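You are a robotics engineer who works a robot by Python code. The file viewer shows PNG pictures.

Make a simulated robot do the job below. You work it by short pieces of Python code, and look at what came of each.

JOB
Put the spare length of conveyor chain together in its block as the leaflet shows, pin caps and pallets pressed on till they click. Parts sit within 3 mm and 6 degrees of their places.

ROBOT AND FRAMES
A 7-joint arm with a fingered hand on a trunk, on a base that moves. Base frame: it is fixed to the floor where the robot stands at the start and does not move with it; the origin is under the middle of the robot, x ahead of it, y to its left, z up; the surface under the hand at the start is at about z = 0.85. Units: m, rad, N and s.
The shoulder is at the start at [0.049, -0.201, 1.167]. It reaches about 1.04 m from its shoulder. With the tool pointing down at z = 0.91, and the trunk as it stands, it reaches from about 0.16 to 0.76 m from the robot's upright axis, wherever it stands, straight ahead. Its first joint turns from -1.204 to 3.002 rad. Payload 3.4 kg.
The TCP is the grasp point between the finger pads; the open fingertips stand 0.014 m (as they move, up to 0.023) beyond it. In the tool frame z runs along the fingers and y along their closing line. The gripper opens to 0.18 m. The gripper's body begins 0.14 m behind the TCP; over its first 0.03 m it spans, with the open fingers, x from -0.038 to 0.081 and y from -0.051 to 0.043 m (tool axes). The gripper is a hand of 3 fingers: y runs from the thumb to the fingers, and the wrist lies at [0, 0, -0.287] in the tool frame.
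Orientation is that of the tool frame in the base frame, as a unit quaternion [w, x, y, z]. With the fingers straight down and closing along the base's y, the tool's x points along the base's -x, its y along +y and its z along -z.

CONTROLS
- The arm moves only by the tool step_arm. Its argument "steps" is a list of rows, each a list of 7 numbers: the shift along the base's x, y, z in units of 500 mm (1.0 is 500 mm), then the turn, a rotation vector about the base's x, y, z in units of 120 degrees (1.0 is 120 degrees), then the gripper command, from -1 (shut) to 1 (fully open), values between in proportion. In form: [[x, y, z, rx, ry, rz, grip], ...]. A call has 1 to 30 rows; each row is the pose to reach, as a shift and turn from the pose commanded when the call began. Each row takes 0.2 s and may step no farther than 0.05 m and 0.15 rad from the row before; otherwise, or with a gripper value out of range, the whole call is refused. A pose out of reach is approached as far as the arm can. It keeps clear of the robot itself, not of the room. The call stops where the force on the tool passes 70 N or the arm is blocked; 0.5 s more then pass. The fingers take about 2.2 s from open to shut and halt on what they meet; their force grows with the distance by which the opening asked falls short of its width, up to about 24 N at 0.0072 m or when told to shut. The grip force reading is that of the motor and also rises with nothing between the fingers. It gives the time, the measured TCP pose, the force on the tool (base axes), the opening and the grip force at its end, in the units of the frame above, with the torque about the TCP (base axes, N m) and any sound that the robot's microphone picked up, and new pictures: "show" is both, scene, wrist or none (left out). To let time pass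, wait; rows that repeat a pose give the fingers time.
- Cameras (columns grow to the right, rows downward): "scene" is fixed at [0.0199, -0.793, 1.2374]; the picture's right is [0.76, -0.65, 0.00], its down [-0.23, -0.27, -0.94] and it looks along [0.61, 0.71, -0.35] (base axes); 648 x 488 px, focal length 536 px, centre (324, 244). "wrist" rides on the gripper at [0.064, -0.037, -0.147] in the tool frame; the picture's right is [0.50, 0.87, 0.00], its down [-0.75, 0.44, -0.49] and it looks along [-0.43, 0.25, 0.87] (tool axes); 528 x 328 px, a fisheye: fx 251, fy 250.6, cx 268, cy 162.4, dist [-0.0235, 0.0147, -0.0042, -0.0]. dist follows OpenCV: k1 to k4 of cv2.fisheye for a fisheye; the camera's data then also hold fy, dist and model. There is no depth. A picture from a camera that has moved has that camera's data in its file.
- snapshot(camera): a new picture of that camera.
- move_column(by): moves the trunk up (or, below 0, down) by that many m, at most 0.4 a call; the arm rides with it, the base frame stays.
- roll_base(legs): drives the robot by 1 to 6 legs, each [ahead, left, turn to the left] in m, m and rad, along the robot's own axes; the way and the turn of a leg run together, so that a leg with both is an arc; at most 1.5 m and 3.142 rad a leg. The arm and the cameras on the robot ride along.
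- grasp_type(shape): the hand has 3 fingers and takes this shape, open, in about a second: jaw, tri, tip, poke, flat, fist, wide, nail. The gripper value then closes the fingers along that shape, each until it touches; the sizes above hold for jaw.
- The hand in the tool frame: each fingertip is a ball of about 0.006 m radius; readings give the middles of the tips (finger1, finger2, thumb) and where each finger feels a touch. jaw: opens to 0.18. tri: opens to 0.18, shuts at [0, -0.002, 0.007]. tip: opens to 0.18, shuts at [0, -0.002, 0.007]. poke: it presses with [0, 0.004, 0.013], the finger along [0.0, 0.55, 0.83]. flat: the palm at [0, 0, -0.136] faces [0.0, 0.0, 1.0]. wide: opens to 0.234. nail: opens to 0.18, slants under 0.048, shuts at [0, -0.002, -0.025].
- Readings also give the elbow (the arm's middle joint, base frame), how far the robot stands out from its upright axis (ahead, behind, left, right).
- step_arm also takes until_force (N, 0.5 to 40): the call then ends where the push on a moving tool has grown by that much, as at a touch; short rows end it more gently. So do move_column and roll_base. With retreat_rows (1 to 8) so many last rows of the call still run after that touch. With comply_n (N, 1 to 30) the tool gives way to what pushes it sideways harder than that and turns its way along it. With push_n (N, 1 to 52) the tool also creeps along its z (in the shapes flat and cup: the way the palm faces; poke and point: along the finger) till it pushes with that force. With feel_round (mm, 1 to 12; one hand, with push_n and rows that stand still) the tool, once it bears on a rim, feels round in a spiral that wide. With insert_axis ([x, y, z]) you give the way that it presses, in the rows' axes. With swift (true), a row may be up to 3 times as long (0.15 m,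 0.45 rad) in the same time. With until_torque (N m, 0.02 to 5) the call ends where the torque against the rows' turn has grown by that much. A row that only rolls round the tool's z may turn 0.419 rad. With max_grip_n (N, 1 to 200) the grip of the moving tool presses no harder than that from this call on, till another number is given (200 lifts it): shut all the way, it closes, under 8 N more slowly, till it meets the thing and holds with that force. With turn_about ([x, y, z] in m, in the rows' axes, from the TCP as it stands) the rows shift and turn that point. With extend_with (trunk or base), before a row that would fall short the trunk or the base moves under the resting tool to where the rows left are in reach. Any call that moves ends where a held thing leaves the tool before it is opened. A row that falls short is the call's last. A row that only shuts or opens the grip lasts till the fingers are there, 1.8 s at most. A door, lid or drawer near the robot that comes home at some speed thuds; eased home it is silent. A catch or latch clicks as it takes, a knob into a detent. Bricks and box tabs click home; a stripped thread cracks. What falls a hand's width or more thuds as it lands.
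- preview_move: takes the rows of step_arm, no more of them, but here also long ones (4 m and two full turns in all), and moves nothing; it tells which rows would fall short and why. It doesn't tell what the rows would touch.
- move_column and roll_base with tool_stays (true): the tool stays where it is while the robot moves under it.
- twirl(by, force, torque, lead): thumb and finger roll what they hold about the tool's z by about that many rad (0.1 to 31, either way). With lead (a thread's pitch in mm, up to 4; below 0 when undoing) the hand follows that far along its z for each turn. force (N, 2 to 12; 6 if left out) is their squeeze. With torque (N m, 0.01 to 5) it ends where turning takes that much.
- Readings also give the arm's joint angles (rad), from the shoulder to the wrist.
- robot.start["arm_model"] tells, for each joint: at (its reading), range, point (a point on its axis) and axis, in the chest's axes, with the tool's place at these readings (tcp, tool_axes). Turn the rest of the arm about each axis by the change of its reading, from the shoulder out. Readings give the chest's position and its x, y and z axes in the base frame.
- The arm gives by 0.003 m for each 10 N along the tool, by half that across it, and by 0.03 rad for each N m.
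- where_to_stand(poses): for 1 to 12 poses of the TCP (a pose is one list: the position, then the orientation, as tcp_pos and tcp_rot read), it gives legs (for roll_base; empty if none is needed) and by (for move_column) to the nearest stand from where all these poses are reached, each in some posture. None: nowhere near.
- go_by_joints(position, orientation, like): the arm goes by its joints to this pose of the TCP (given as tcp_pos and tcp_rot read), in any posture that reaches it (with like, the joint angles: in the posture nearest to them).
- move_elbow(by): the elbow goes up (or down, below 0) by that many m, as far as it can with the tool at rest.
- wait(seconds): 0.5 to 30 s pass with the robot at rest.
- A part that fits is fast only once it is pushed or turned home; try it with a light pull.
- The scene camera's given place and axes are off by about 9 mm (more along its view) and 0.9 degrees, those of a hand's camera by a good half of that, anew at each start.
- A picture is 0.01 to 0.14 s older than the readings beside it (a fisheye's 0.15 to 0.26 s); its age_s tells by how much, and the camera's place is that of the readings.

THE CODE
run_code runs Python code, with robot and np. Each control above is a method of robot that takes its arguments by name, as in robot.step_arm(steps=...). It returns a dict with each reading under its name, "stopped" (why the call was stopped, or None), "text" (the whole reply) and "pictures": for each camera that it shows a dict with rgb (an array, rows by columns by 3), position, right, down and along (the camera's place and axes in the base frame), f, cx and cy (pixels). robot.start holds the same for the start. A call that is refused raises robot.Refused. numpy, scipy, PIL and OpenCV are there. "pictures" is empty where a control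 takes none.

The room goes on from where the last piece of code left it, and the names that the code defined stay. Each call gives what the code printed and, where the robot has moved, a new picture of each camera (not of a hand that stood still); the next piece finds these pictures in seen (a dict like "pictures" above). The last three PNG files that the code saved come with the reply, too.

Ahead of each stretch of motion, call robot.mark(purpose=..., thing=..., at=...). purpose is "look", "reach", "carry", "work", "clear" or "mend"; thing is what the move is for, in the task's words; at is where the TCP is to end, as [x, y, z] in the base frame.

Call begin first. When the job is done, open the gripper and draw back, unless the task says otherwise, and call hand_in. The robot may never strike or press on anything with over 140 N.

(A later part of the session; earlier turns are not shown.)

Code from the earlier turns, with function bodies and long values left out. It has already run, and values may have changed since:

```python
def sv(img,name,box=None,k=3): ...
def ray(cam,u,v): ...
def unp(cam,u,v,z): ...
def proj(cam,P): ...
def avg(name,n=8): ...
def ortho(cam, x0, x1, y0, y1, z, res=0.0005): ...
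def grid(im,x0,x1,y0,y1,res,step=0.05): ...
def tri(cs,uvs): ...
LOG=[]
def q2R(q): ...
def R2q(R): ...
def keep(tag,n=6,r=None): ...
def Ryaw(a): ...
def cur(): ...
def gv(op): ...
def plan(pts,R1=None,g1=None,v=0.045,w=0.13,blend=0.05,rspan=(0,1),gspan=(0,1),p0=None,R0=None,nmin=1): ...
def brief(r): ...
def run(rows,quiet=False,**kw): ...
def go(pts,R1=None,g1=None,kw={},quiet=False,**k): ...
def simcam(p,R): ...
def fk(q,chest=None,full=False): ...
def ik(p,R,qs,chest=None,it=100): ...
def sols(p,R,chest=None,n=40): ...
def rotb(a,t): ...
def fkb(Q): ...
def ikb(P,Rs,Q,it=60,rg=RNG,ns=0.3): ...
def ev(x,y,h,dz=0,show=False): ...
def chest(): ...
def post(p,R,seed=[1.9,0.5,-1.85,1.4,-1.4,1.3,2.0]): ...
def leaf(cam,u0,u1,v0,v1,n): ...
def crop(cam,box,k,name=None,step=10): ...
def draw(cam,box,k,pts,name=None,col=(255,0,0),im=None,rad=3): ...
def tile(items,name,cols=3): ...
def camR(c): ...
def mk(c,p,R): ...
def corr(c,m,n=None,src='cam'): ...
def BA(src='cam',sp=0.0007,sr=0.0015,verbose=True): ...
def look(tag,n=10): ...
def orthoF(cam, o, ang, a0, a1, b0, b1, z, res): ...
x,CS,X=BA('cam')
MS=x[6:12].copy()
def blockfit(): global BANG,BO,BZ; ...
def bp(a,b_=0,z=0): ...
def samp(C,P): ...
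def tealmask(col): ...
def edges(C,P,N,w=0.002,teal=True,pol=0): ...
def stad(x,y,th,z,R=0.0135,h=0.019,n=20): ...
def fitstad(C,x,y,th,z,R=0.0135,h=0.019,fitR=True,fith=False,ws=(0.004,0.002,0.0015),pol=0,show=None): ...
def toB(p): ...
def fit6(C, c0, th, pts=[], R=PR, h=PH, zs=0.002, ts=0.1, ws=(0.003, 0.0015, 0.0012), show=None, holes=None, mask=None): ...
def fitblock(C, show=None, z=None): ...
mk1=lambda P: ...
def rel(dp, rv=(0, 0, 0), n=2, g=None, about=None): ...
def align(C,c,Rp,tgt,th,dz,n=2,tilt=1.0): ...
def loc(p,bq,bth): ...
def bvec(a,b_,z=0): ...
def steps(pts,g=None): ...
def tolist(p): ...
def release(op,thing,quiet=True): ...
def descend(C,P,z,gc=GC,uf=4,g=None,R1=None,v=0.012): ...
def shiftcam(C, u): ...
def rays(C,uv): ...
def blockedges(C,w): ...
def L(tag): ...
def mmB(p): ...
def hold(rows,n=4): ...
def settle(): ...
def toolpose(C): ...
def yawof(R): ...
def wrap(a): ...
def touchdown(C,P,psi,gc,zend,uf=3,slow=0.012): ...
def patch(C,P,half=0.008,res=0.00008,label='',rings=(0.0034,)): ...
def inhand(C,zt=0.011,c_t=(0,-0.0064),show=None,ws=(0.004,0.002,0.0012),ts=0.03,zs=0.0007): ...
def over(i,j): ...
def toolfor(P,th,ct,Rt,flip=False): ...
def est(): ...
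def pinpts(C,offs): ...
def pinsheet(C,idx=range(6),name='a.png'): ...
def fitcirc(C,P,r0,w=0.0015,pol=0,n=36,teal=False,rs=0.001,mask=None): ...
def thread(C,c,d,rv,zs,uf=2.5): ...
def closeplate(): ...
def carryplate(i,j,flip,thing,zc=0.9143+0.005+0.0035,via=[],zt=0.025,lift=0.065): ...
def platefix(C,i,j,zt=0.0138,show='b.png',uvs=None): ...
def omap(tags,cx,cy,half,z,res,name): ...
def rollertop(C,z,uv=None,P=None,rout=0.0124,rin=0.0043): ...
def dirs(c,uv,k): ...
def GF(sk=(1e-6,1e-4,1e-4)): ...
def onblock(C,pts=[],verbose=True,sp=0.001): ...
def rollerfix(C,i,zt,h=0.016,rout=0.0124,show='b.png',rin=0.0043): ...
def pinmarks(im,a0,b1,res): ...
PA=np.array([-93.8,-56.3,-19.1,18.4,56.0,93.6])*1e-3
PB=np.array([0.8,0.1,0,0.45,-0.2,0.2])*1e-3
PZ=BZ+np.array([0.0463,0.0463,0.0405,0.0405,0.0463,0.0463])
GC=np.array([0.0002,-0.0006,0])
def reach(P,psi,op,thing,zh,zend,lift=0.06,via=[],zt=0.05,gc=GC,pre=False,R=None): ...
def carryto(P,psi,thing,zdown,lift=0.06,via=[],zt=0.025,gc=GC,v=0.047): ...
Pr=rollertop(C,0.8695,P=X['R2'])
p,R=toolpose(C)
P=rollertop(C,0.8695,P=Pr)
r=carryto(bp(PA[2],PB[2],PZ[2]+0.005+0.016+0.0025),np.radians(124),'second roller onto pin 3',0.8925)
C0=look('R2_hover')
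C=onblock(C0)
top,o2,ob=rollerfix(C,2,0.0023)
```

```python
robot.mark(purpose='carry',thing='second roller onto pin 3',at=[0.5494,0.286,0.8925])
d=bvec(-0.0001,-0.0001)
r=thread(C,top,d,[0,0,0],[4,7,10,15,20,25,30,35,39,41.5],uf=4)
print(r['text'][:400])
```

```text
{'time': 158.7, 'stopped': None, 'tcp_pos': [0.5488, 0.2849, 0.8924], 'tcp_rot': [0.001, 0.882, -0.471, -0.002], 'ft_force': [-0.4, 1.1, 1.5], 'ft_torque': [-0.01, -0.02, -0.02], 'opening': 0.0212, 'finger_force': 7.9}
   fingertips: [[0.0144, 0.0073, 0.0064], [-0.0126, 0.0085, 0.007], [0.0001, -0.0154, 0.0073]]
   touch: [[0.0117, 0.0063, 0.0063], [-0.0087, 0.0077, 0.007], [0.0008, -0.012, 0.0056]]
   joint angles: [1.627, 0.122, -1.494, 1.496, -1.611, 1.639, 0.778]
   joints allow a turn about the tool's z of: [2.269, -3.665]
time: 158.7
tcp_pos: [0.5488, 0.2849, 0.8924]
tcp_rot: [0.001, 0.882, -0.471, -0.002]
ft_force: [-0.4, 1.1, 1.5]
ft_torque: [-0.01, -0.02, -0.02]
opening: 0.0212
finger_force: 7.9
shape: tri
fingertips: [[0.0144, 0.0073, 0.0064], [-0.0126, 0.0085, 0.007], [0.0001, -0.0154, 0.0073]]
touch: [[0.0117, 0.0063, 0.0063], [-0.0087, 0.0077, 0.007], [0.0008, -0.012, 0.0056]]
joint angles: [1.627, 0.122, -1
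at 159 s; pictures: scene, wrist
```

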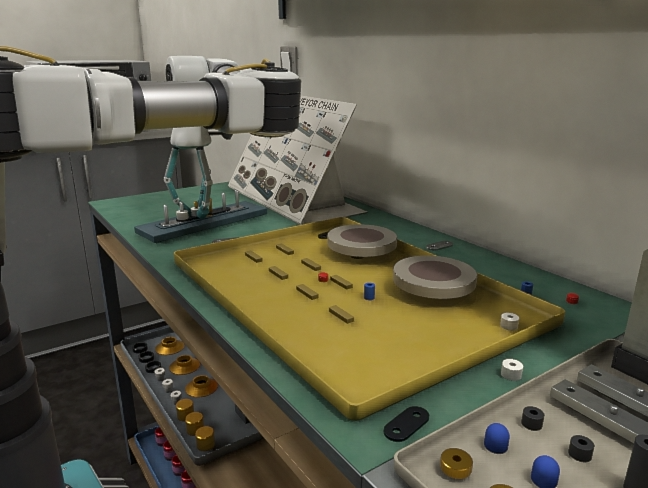

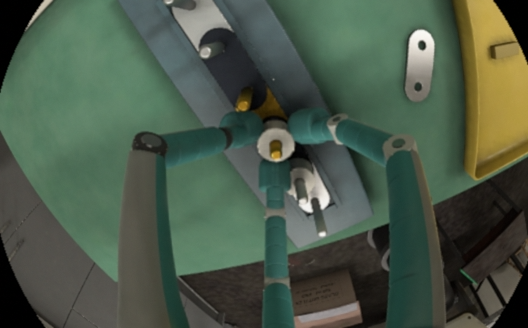

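```python
r=release(0.034,'second roller')
r=reach(X['R3'],np.radians(145),0.037,'third roller',0.896,0.8715,lift=0.065,zt=0.045)
if isinstance(r,dict):
    C=look('R3_pre');Pr=rollertop(C,0.8695,P=X['R3']);sv(C['rgb'],'a.png',k=2.5)
```

```text
20 every row is in reach
{'time': 164.8, 'stopped': None, 'tcp_pos': [0.6766, -0.4391, 0.8939], 'tcp_rot': [-0.002, 0.954, -0.301, 0.003], 'ft_force': [0.3, 1.7, 0.0], 'ft_torque': [0.0, -0.02, 0.02], 'opening': 0.0372, 'finger_force': 0.0}
   mean force: [0.16, 0.03, -0.05]
   fingertips: [[0.0208, 0.0114, 0.0074], [-0.0211, 0.0105, 0.0067], [0.0008, -0.0252, 0.0067]]
   joint angles: [1.606, 1.121, -1.414, 0.897, -1.658, 1.628, -1.19]
   joints allow a turn about the tool's z of: [4.189, -1.745]
hole [ 0.6737 -0.4379  0.8695] [ 0.0042 36.      0.0548] rim [ 0.6743 -0.4378  0.8695] [ 0.0126 23.      0.1418]
at 165 s; pictures: scene, wrist, a.png
```

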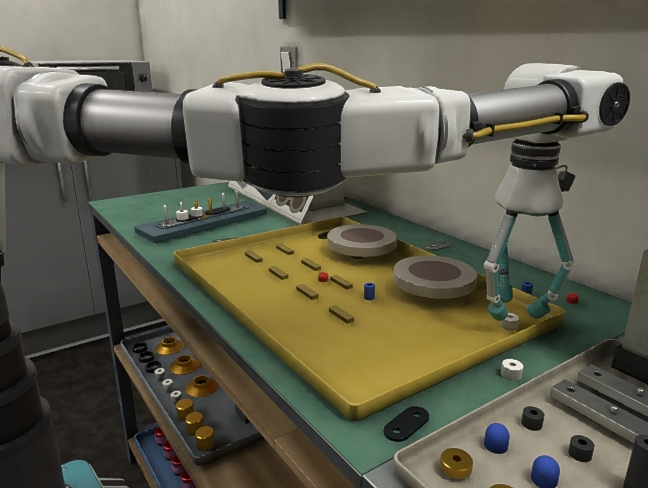

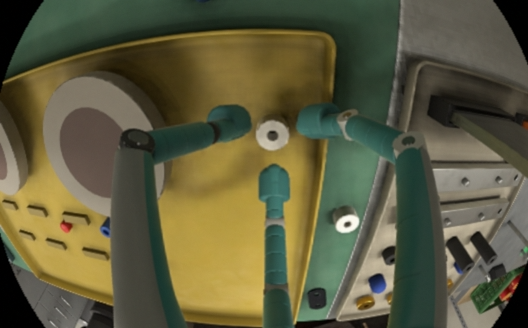

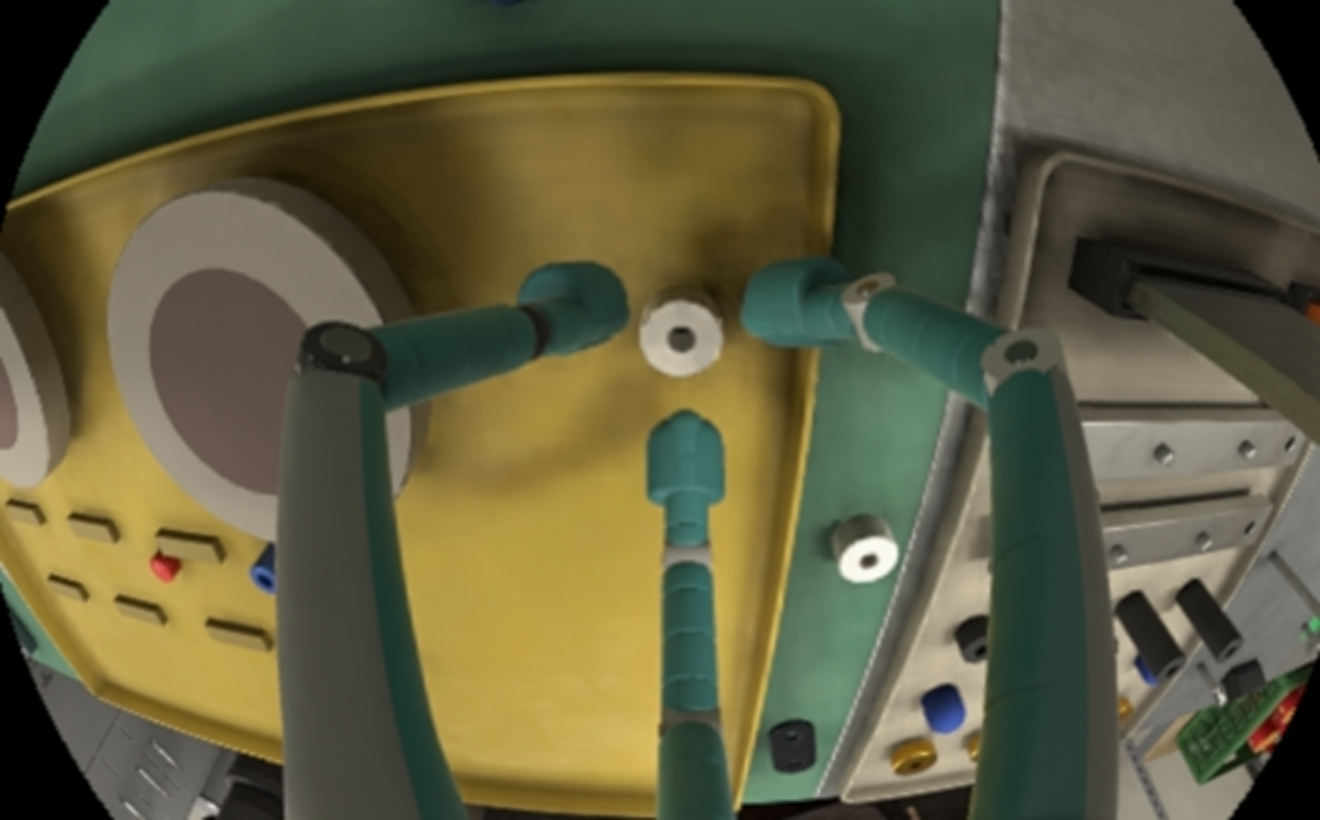

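```python
robot.mark(purpose='reach',thing='third roller',at=[0.674,-0.438,0.8715])
r=descend(C,Pr,0.8715,gc=GC,uf=3);brief(r)
if not r['stopped']:
    r=run([[0,0,0,0,0,0,-1]],max_grip_n=8)
    C=look('R3_grip');p,R=toolpose(C);print(p)
    P=rollertop(C,0.8695,P=Pr);print('in hand',(R.T@(P-p)*1e3).round(1))
    sv(C['rgb'],'a.png',box=(200,70,350,200),k=6)
```

```text
lateral mm [-2.46  0.5   0.  ]
{'time': 166.2, 'stopped': None, 'tcp_pos': [0.6738, -0.4376, 0.873], 'tcp_rot': [-0.002, 0.954, -0.3, 0.002], 'ft_force': [-0.4, -0.6, -0.7], 'ft_torque': [0.01, 0.02, 0.01], 'opening': 0.0372, 'finger_force': 0.1}
   fingertips: [[0.0208, 0.0114, 0.0074], [-0.0211, 0.0105, 0.0067], [0.0008, -0.0252, 0.0067]]
   joint angles: [1.566, 1.127, -1.414, 0.913, -1.648, 1.59, -1.182]
   joints allow a turn about the tool's z of: [4.189, -1.745]
{'time': 167.7, 'stopped': None, 'tcp_pos': [0.6738, -0.4376, 0.873], 'tcp_rot': [-0.004, 0.954, -0.3, 0.002], 'ft_force': [-0.2, 0.9, 0.0], 'ft_torque': [0.0, -0.02, -0.02], 'opening': 0.022, 'finger_force': 8.0}
   mean force: [0.07, 0.21, 0.15]
   fingertips: [[0.0141, 0.0077, 0.0072], [-0.0128, 0.007, 0.0065], [0.0007, -0.0155, 0.0056]]
   touch: [[0.0112, 0.0056, 0.007], [-0.0096, 0.006, 0.0078], [0.0007, -0.0122, 0.0061]]
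   joint angles: [1.566, 1.127, -1.414, 0.913, -1.648, 1.59, -1.182]
   joints allow a turn about the tool's z of: [4.189, -1.745]
[ 0.6746 -0.4373  0.8743]
hole [ 0.6743 -0.4378  0.8695] [ 0.0043 36.      0.0596] rim [ 0.6744 -0.4378  0.8695] [ 0.0125 18.      0.0874]
in hand [0.1 0.6 4.8]
at 168 s; pictures: scene, wrist, a.png
```

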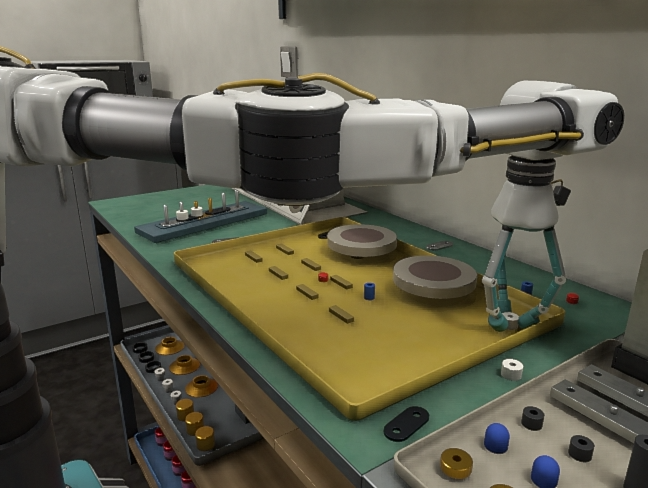

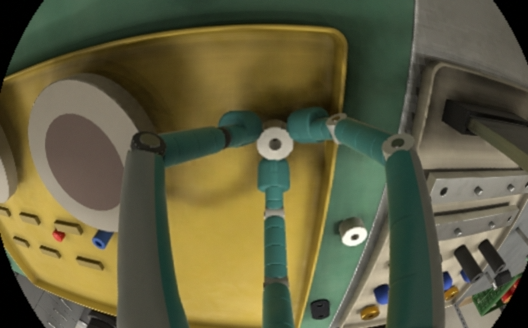

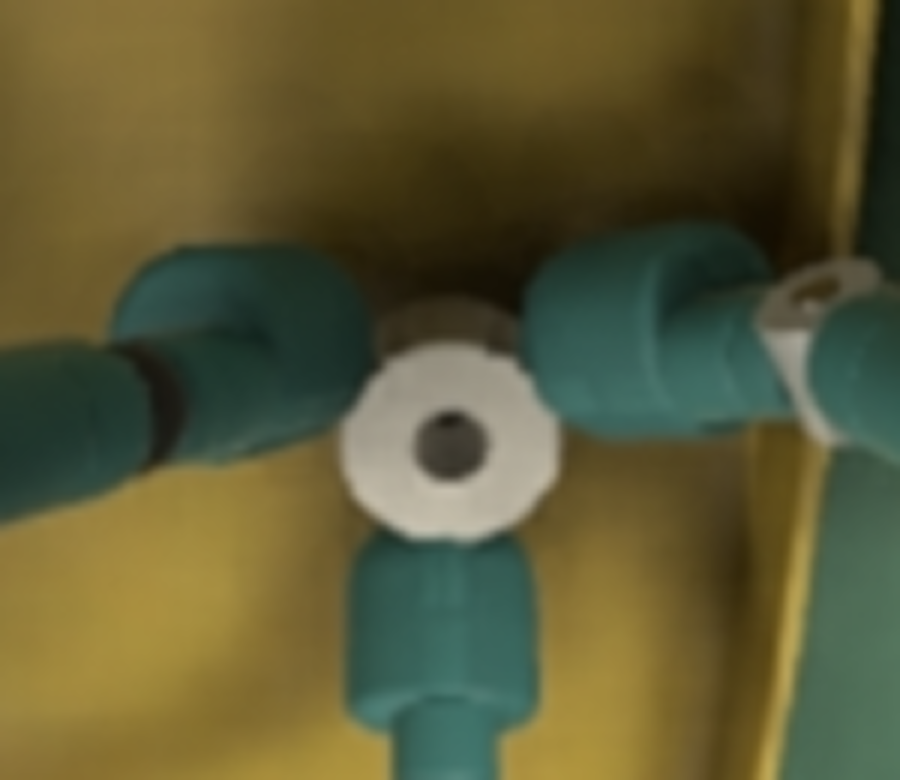

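```python
r=carryto(bp(PA[3],PB[3],PZ[3]+0.005+0.016+0.004),np.radians(124),'third roller onto pin 4',0.8945,lift=0.075)
C0=look('R3_hover');C=onblock(C0);pinsheet(C);top,o2,ob=rollerfix(C,3,0.0045)
```

```text
19 every row is in reach
{'time': 172.4, 'stopped': None, 'tcp_pos': [0.5843, 0.29, 0.9333], 'tcp_rot': [-0.002, 0.884, -0.468, 0.0], 'ft_force': [-0.5, 0.5, -0.8], 'ft_torque': [0.01, 0.03, 0.01], 'opening': 0.022, 'finger_force': 8.1}
   mean force: [0.1, 0.05, -0.26]
   fingertips: [[0.0141, 0.0077, 0.0072], [-0.0137, 0.0079, 0.0072], [0.0007, -0.0155, 0.0056]]
   touch: [[0.0108, 0.0073, 0.0076], [-0.0091, 0.0069, 0.0075], [0.0011, -0.0123, 0.0055]]
   joint angles: [1.689, 0.094, -1.457, 1.372, -1.576, 1.686, 0.679]
   joints allow a turn about the tool's z of: [2.269, -3.665]
cam shift mm [ 0.35  1.13 -0.35] deg [-0.06  0.    0.01] edges [(93, 0.11), (100, 0.09), (12, -0.07), (30, 0.02)] pts []
hole [16.28  1.49] [ 0.0041 36.      0.1168] rim [16.4  1.5] [ 0.0124 23.      0.127 ] bottom [16.79  1.34] (15, np.float64(0.09272592696209919)) pin 18.4 0.45000000000000007 top z 0.9297367525109901 gap 0.0054168679456446656 in hand [0.4 1.1 4.5]
at 172 s; pictures: scene, wrist, a.png, b.png
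```

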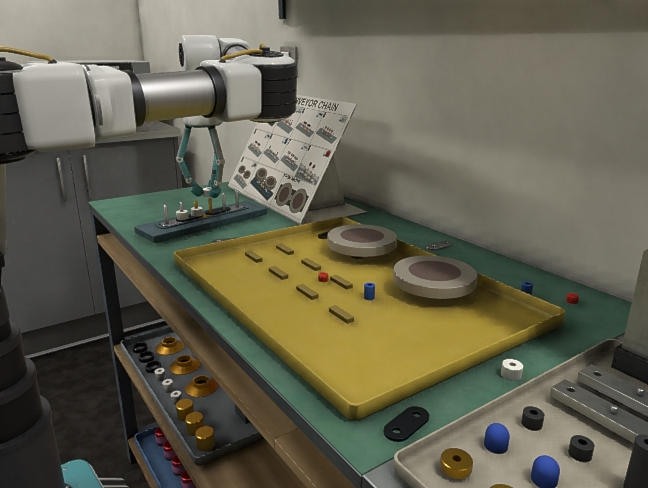

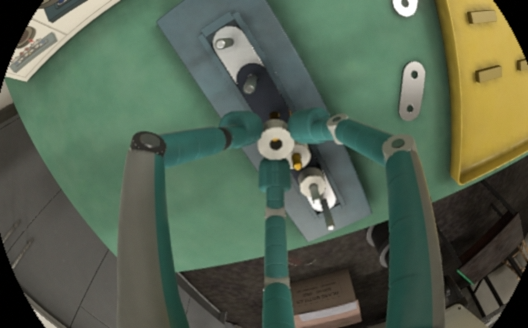

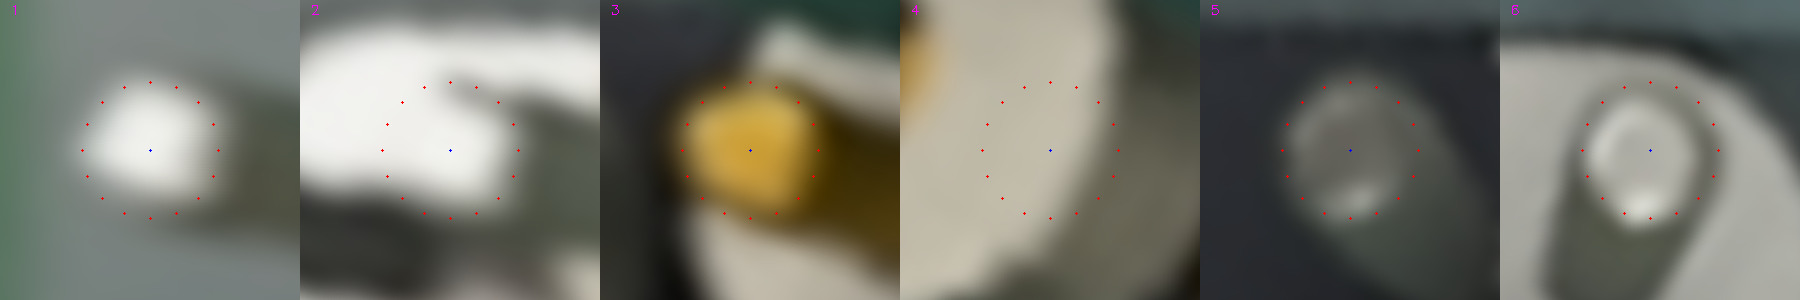

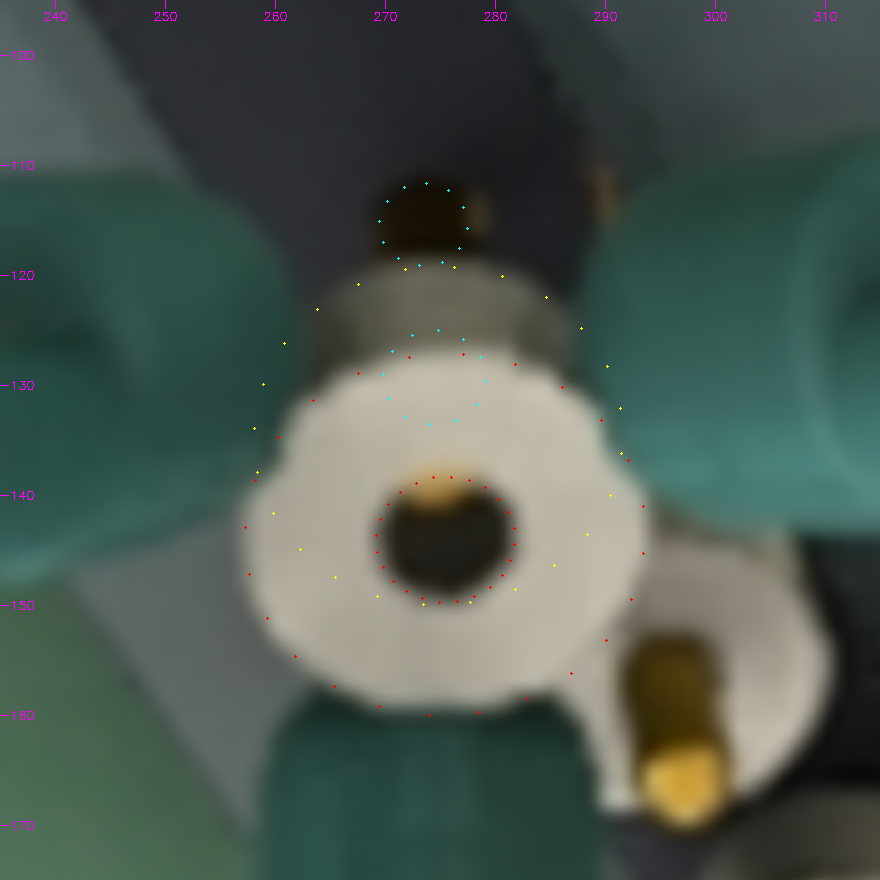

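```python
robot.mark(purpose='carry',thing='third roller onto pin 4',at=[0.586,0.289,0.8945])
d=bvec(0.0017,-0.001)
r=thread(C,top,d,[0,0,0],[1.5,3.5,6,9,14,19,24,29,34,38,40.3],uf=4)
```

```text
{'time': 174.1, 'stopped': "stopped in row 6: the force on the tool changed by as much as was asked; the commanded pose now lies on the row's line, as far along as the tool got", 'tcp_pos': [0.5868, 0.2868, 0.9259], 'tcp_rot': [-0.003, 0.884, -0.468, -0.001], 'ft_force': [-0.4, 0.6, 0.2], 'ft_torque': [0.04, -0.02, 0.0], 'opening': 0.0222, 'finger_force': 8.1}
   fingertips: [[0.0141, 0.0077, 0.0072], [-0.0137, 0.0079, 0.0072], [0.0007, -0.0155, 0.0056]]
   touch: [[0.0103, 0.0063, 0.0073], [-0.0083, 0.0064, 0.0069], [0.001, -0.0124, 0.006]]
   joint angles: [1.679, 0.101, -1.463, 1.372, -1.583, 1.676, 0.672]
   joints allow a turn about the tool's z of: [2.269, -3.665]
   stopped in row 6: the force on the tool changed by as much as was asked; the commanded pose now lies on the row's line, as far along as the tool got
at 174 s; pictures: scene, wrist
```

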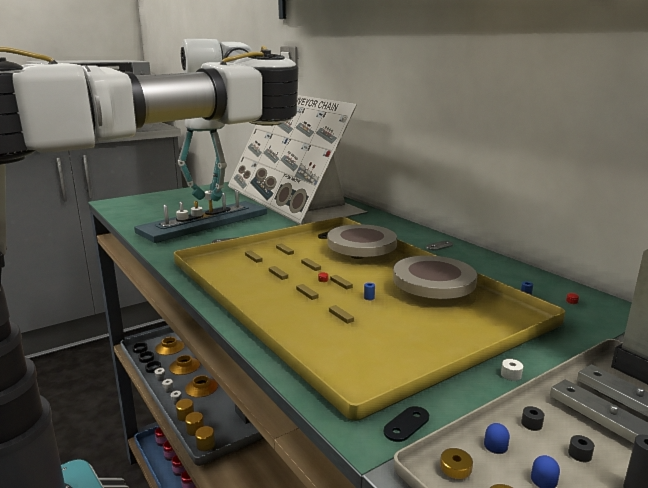

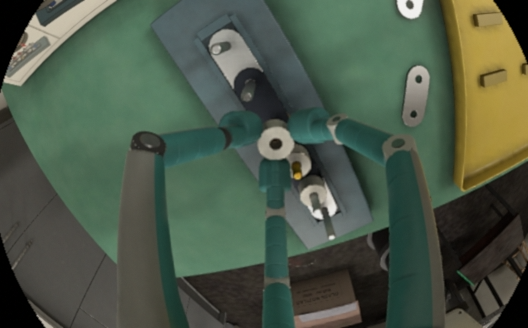

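```python
C0=look('R3_low');C=onblock(C0);pinsheet(C);top,o2,ob=rollerfix(C,3,0.004)
```

```text
cam shift mm [ 0.52  1.9  -2.55] deg [-0.17  0.    0.02] edges [(99, 0.21), (102, 0.27), (14, -0.15), (26, -0.1)] pts []
hole [18.27 -0.98] [ 0.0042 36.      0.0772] rim [18.19 -0.76] [ 0.0122 24.      0.1241] bottom [18.45 -0.88] (15, np.float64(0.10889299264364544)) pin 18.4 0.45000000000000007 top z 0.9198660469176272 gap -0.004453837647718228 in hand [0.8 0.8 4. ]
at 174 s; pictures: a.png, b.png
```

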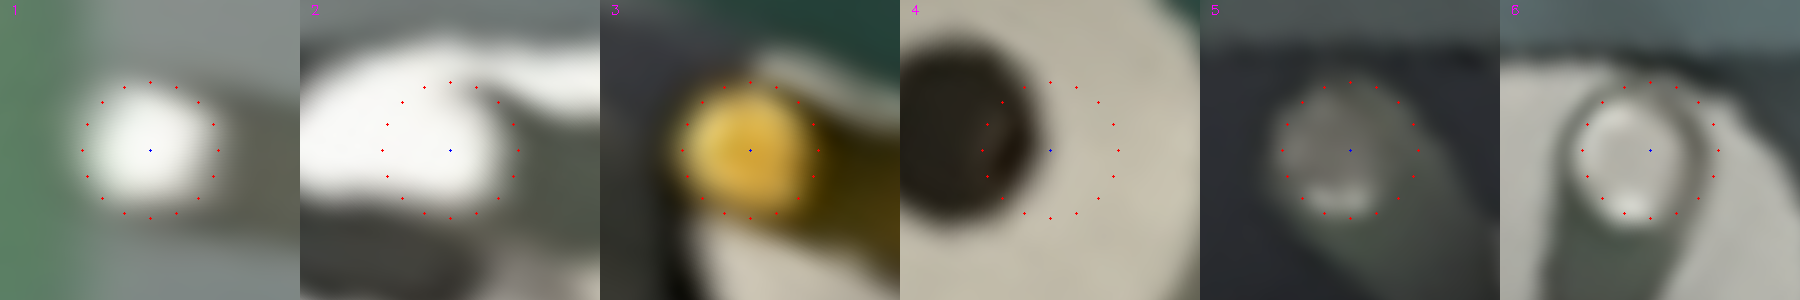

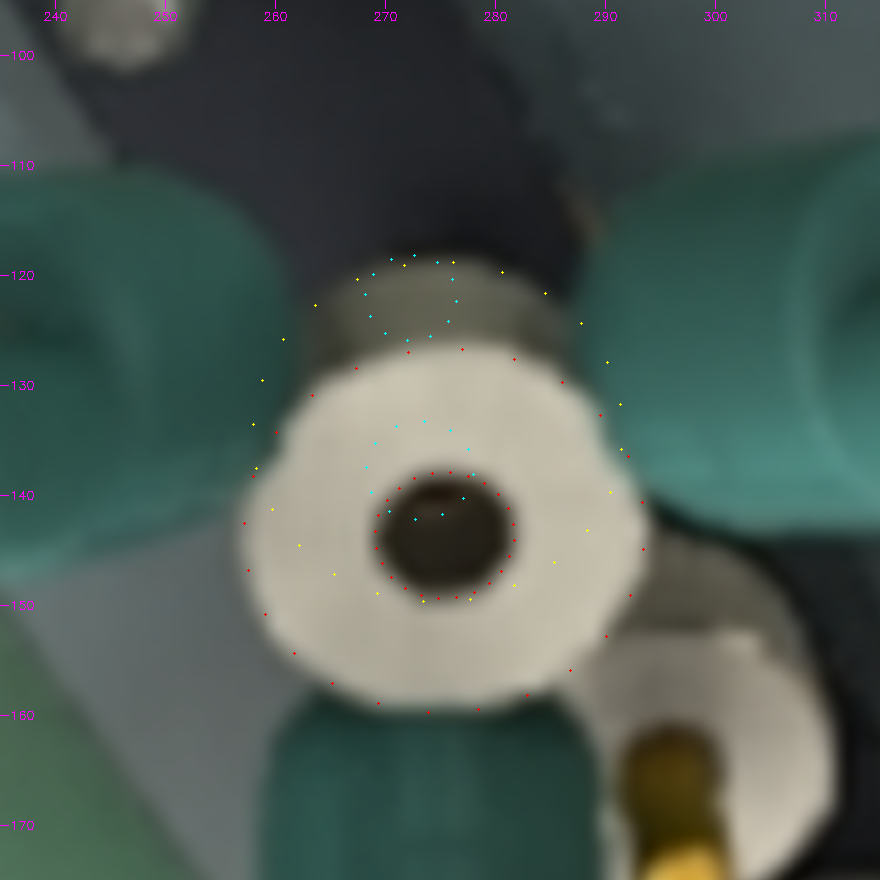

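```python
d=bvec(-0.0002,0.001)
r=thread(C,top,d,[0,0,0],[2,6,11,16,21,25,28.5,31],uf=4)
```

```text
{'time': 176.3, 'stopped': None, 'tcp_pos': [0.5854, 0.2875, 0.8946], 'tcp_rot': [0.002, 0.884, -0.468, -0.002], 'ft_force': [0.6, 0.1, -0.4], 'ft_torque': [-0.01, 0.0, 0.01], 'opening': 0.0218, 'finger_force': 7.9}
   fingertips: [[0.0141, 0.0077, 0.0072], [-0.0137, 0.0079, 0.0072], [0.0007, -0.0155, 0.0056]]
   touch: [[0.0111, 0.0069, 0.0065], [-0.0093, 0.0074, 0.0069], [0.0006, -0.0128, 0.0063]]
   joint angles: [1.641, 0.096, -1.492, 1.367, -1.611, 1.644, 0.67]
   joints allow a turn about the tool's z of: [2.269, -3.665]
at 176 s; pictures: scene, wrist
```

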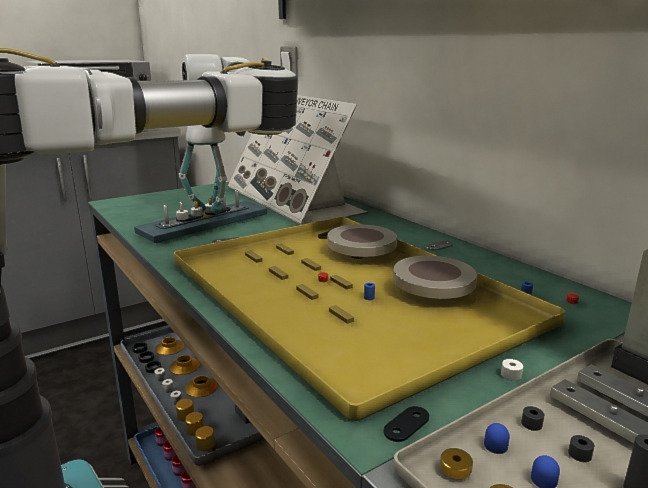

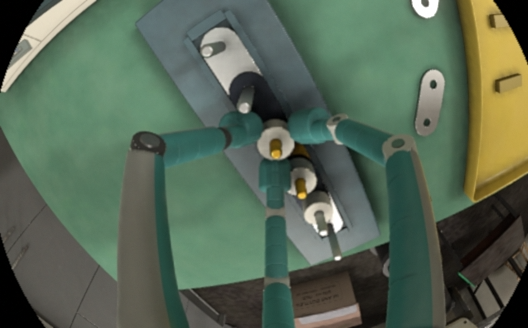

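```python
omap(['R2_pre','R3_pre'],0.56,-0.50,0.10,0.873,0.0003,'a.png')
omap(['R2_pre','R3_pre'],0.56,-0.50,0.10,0.850,0.0003,'b.png')
S=corr(avg('scene',8),MS)
crop(S,(370,320,570,460),6,'c.png')
```

```text
at 176 s; pictures: a.png, b.png, c.png
```

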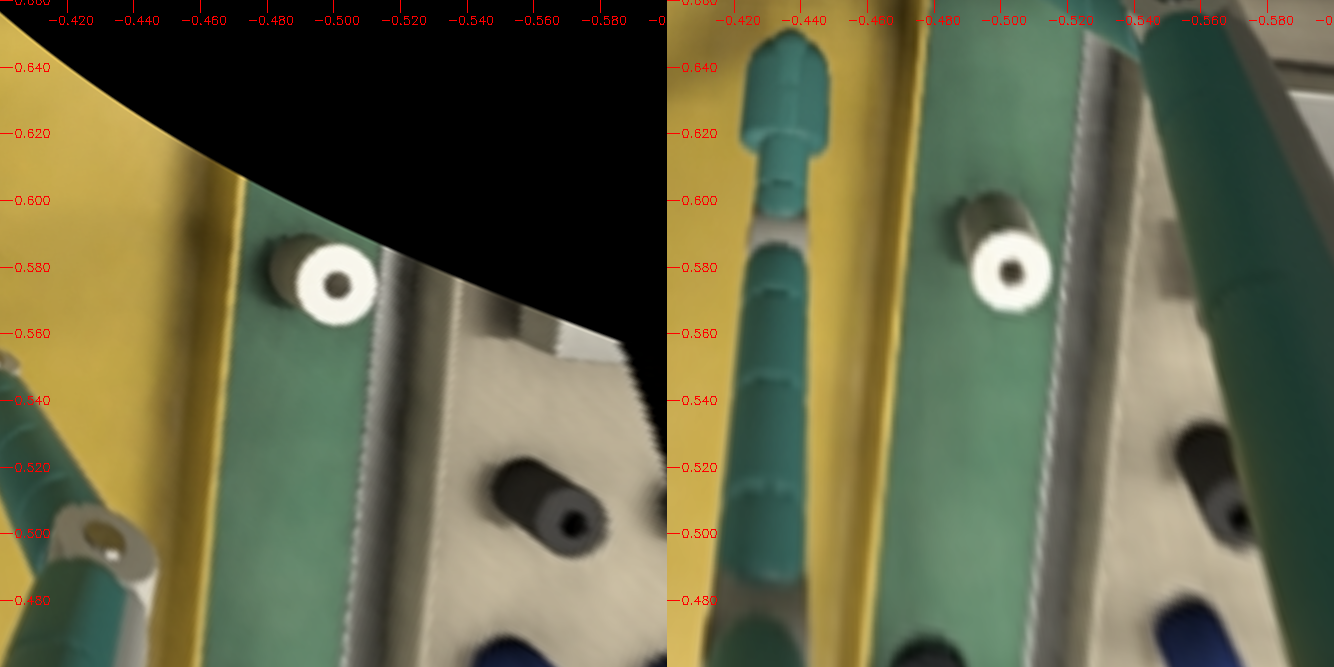

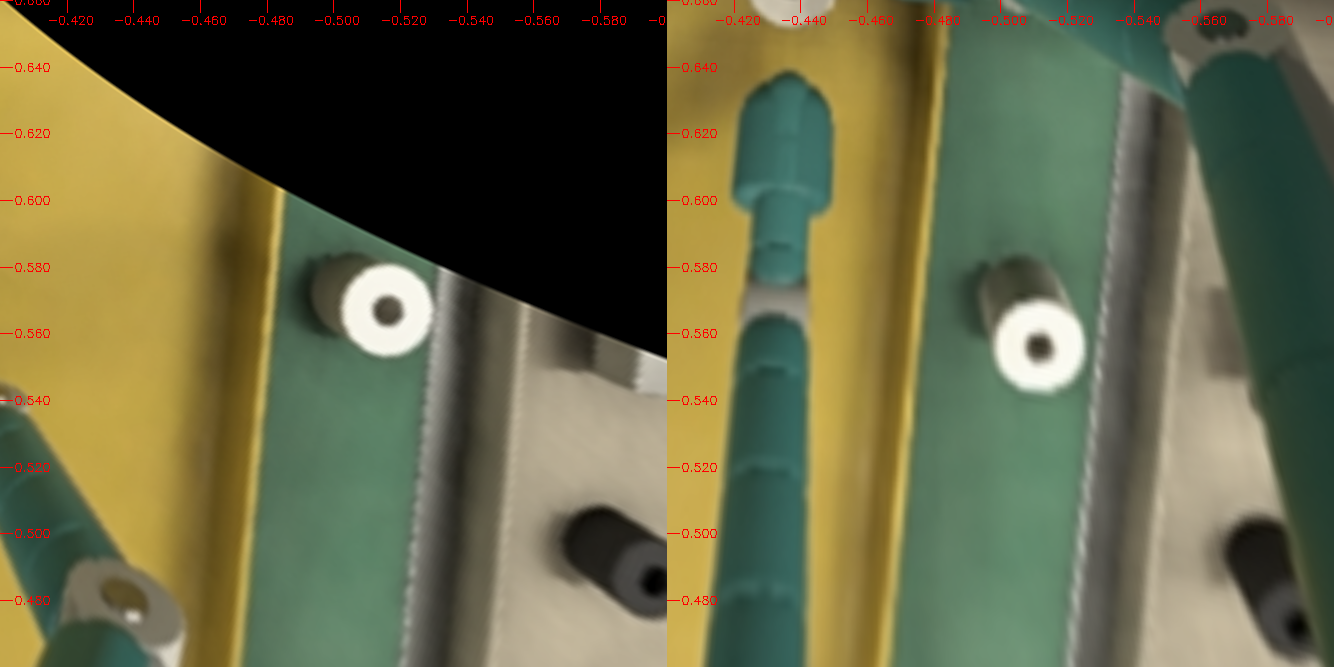

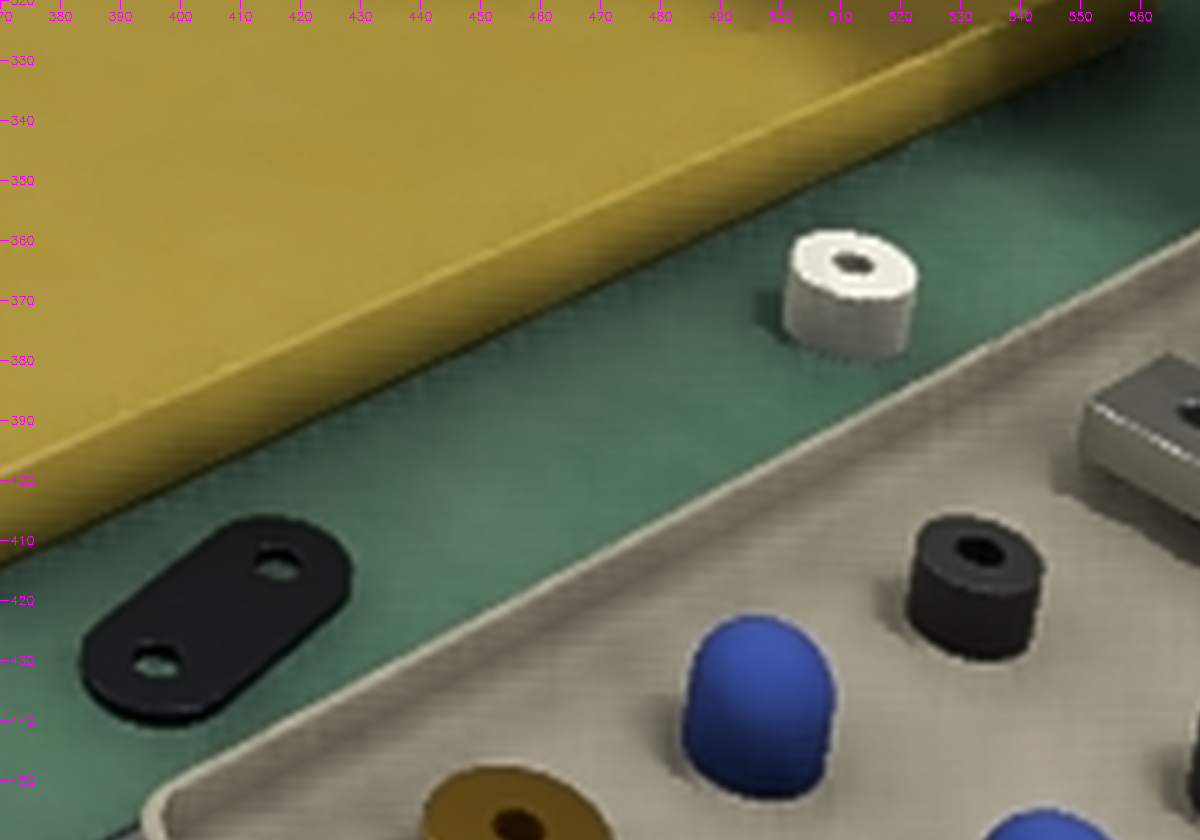

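```python
Cg=L('R3_grip');p,R=toolpose(Cg)
def onplane(cam,uv,p,az):
    n=np.array([-np.sin(az),np.cos(az),0]);d=ray(cam,*uv);o=cam['position']
    P=o+d*((p-o)@n)/(d@n);return np.array([(P-p)@[np.cos(az),np.sin(az),0],P[2]-p[2]])*1e3
az=np.radians(295)
for nm,uv in dict(cap=(530,316),dj=(541,306),mj=(562,280),base=(548,218)).items(): print(nm,onplane(S,uv,p,az).round(1))
crop(Cg,(240,80,440,200),6,'a.png')
for nm,uv in dict(dj=(337,123),mj=(399,143)).items(): print(nm,onplane(Cg,uv,p,az).round(1))
print(robot.start.keys())
```

```text
cap [28.2  1.7]
dj [40.5 20.4]
mj [61.5 64.7]
base [ 31.8 149.6]
dj [43.4 12. ]
mj [61.6 60.3]
dict_keys(['stopped', 'text', 'time', 'tcp_pos', 'tcp_rot', 'ft_force', 'ft_torque', 'opening', 'finger_force', 'shape', 'fingertips', 'joint angles', 'elbow', 'trunk travel left (down, up)', 'robot x, y, heading', 'stands out', 'chest position', 'chest axes', 'pictures', 'arm_model'])
at 176 s; pictures: a.png
```

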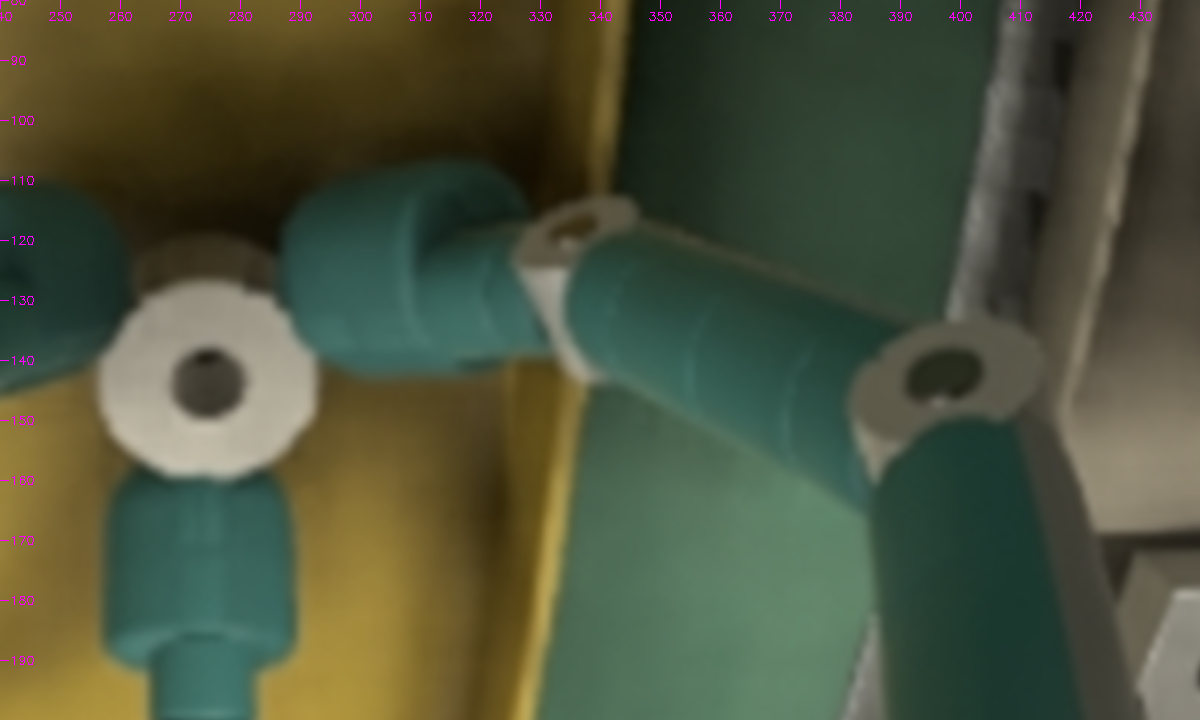

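```python
for c_ in LOG: print(c_['tag'],round(c_.get('opening',0),4),end=' | ')
tile([(L(t),(240,80,440,200),3) for t in ['A_pre','A_hover','G_hover','k2_pre','k2_touch','k1_hover','k1_rel','R1_pre','R1_pre2']],'a.png',3)
```

```text
start 0 | rolled 0.18 | leaflet 0.18 | block 0.18 | overA 0.037 | A_pre 0.0181 | A_grip 0.0023 | A_hover 0.0023 | A_low 0.0025 | A_down 0.003 | G_pre 0.0225 | G_hover 0.0061 | G_low 0.0058 | G_down 0.006 | G_down2 0.0066 | G_down3 0.0061 | G_down4 0.0064 | G_down5 0.0066 | G_down6 0.0062 | G_rel 0.0237 | B_pre 0.0238 | B_hover 0.0071 | B_hover2 0.0071 | B_low 0.0071 | B_down 0.0076 | B_down2 0.0067 | B_rel 0.0222 | k2_pre 0.0534 | k2_touch 0.0543 | k2_lift 0.0301 | k2_hover 0.03 | k2_down 0.03 | k2_rel 0.044 | k1_pre 0.0475 | k1_hover 0.0298 | k1_down 0.0294 | k1_rel 0.0441 | R1_pre 0.0353 | R1_top 0.0057 | R1_pre2 0.0354 | R1_grip 0.0214 | R1_hover 0.0212 | R1_down 0.0215 | R1_down2 0.0215 | R1_rel 0.0353 | R2_pre 0.0374 | R2_grip 0.0211 | R2_hover 0.0221 | R3_pre 0.0372 | R3_grip 0.022 | R3_hover 0.022 | R3_low 0.0222 |
at 176 s; pictures: a.png
```

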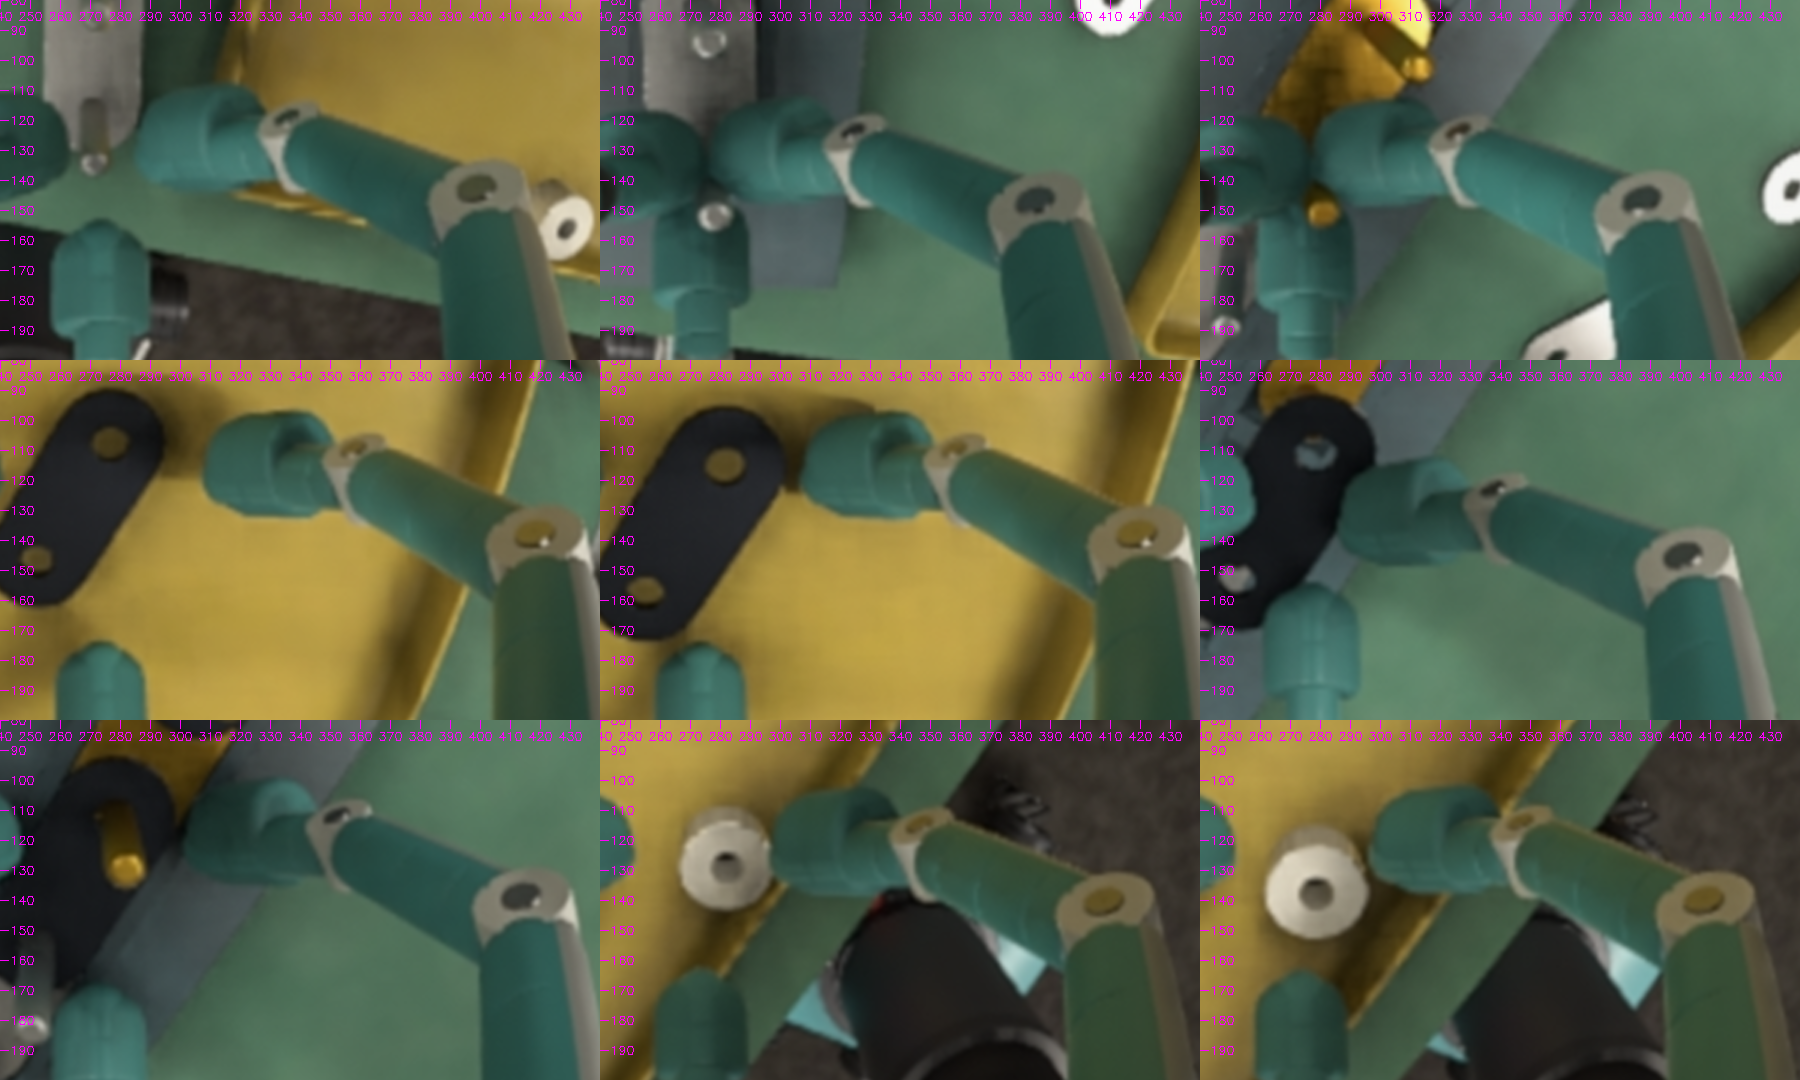

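```python
r=release(0.032,'third roller')
r=reach(X['R4']+[0,0.001,0],np.radians(144.5),0.032,'fourth roller',0.893,0.869,lift=0.065,zt=0.045)
if isinstance(r,dict):
    C=look('R4_pre');Pr=rollertop(C,0.8647,P=X['R4']);sv(C['rgb'],'a.png',k=2.5)
    omap(['R4_pre','R3_pre'],0.56,-0.505,0.07,0.873,0.0002,'b.png')
```

```text
21 every row is in reach
{'time': 182.7, 'stopped': None, 'tcp_pos': [0.5728, -0.5051, 0.8899], 'tcp_rot': [-0.002, 0.951, -0.308, 0.003], 'ft_force': [-0.6, 1.0, -0.6], 'ft_torque': [-0.01, 0.04, 0.0], 'opening': 0.0307, 'finger_force': 0.1}
   mean force: [0.03, 0.05, -0.11]
   fingertips: [[0.0187, 0.0111, 0.0067], [-0.0189, 0.0113, 0.0074], [0.0004, -0.0217, 0.0064]]
   joint angles: [1.529, 1.396, -1.344, 1.101, -1.634, 1.63, -1.248]
   joints allow a turn about the tool's z of: [4.189, -1.745]
hole [ 0.5708 -0.5058  0.8647] [ 0.0042 36.      0.1104] rim [ 0.5707 -0.5058  0.8647] [ 0.0124 23.      0.1225]
at 183 s; pictures: scene, wrist, a.png, b.png
```

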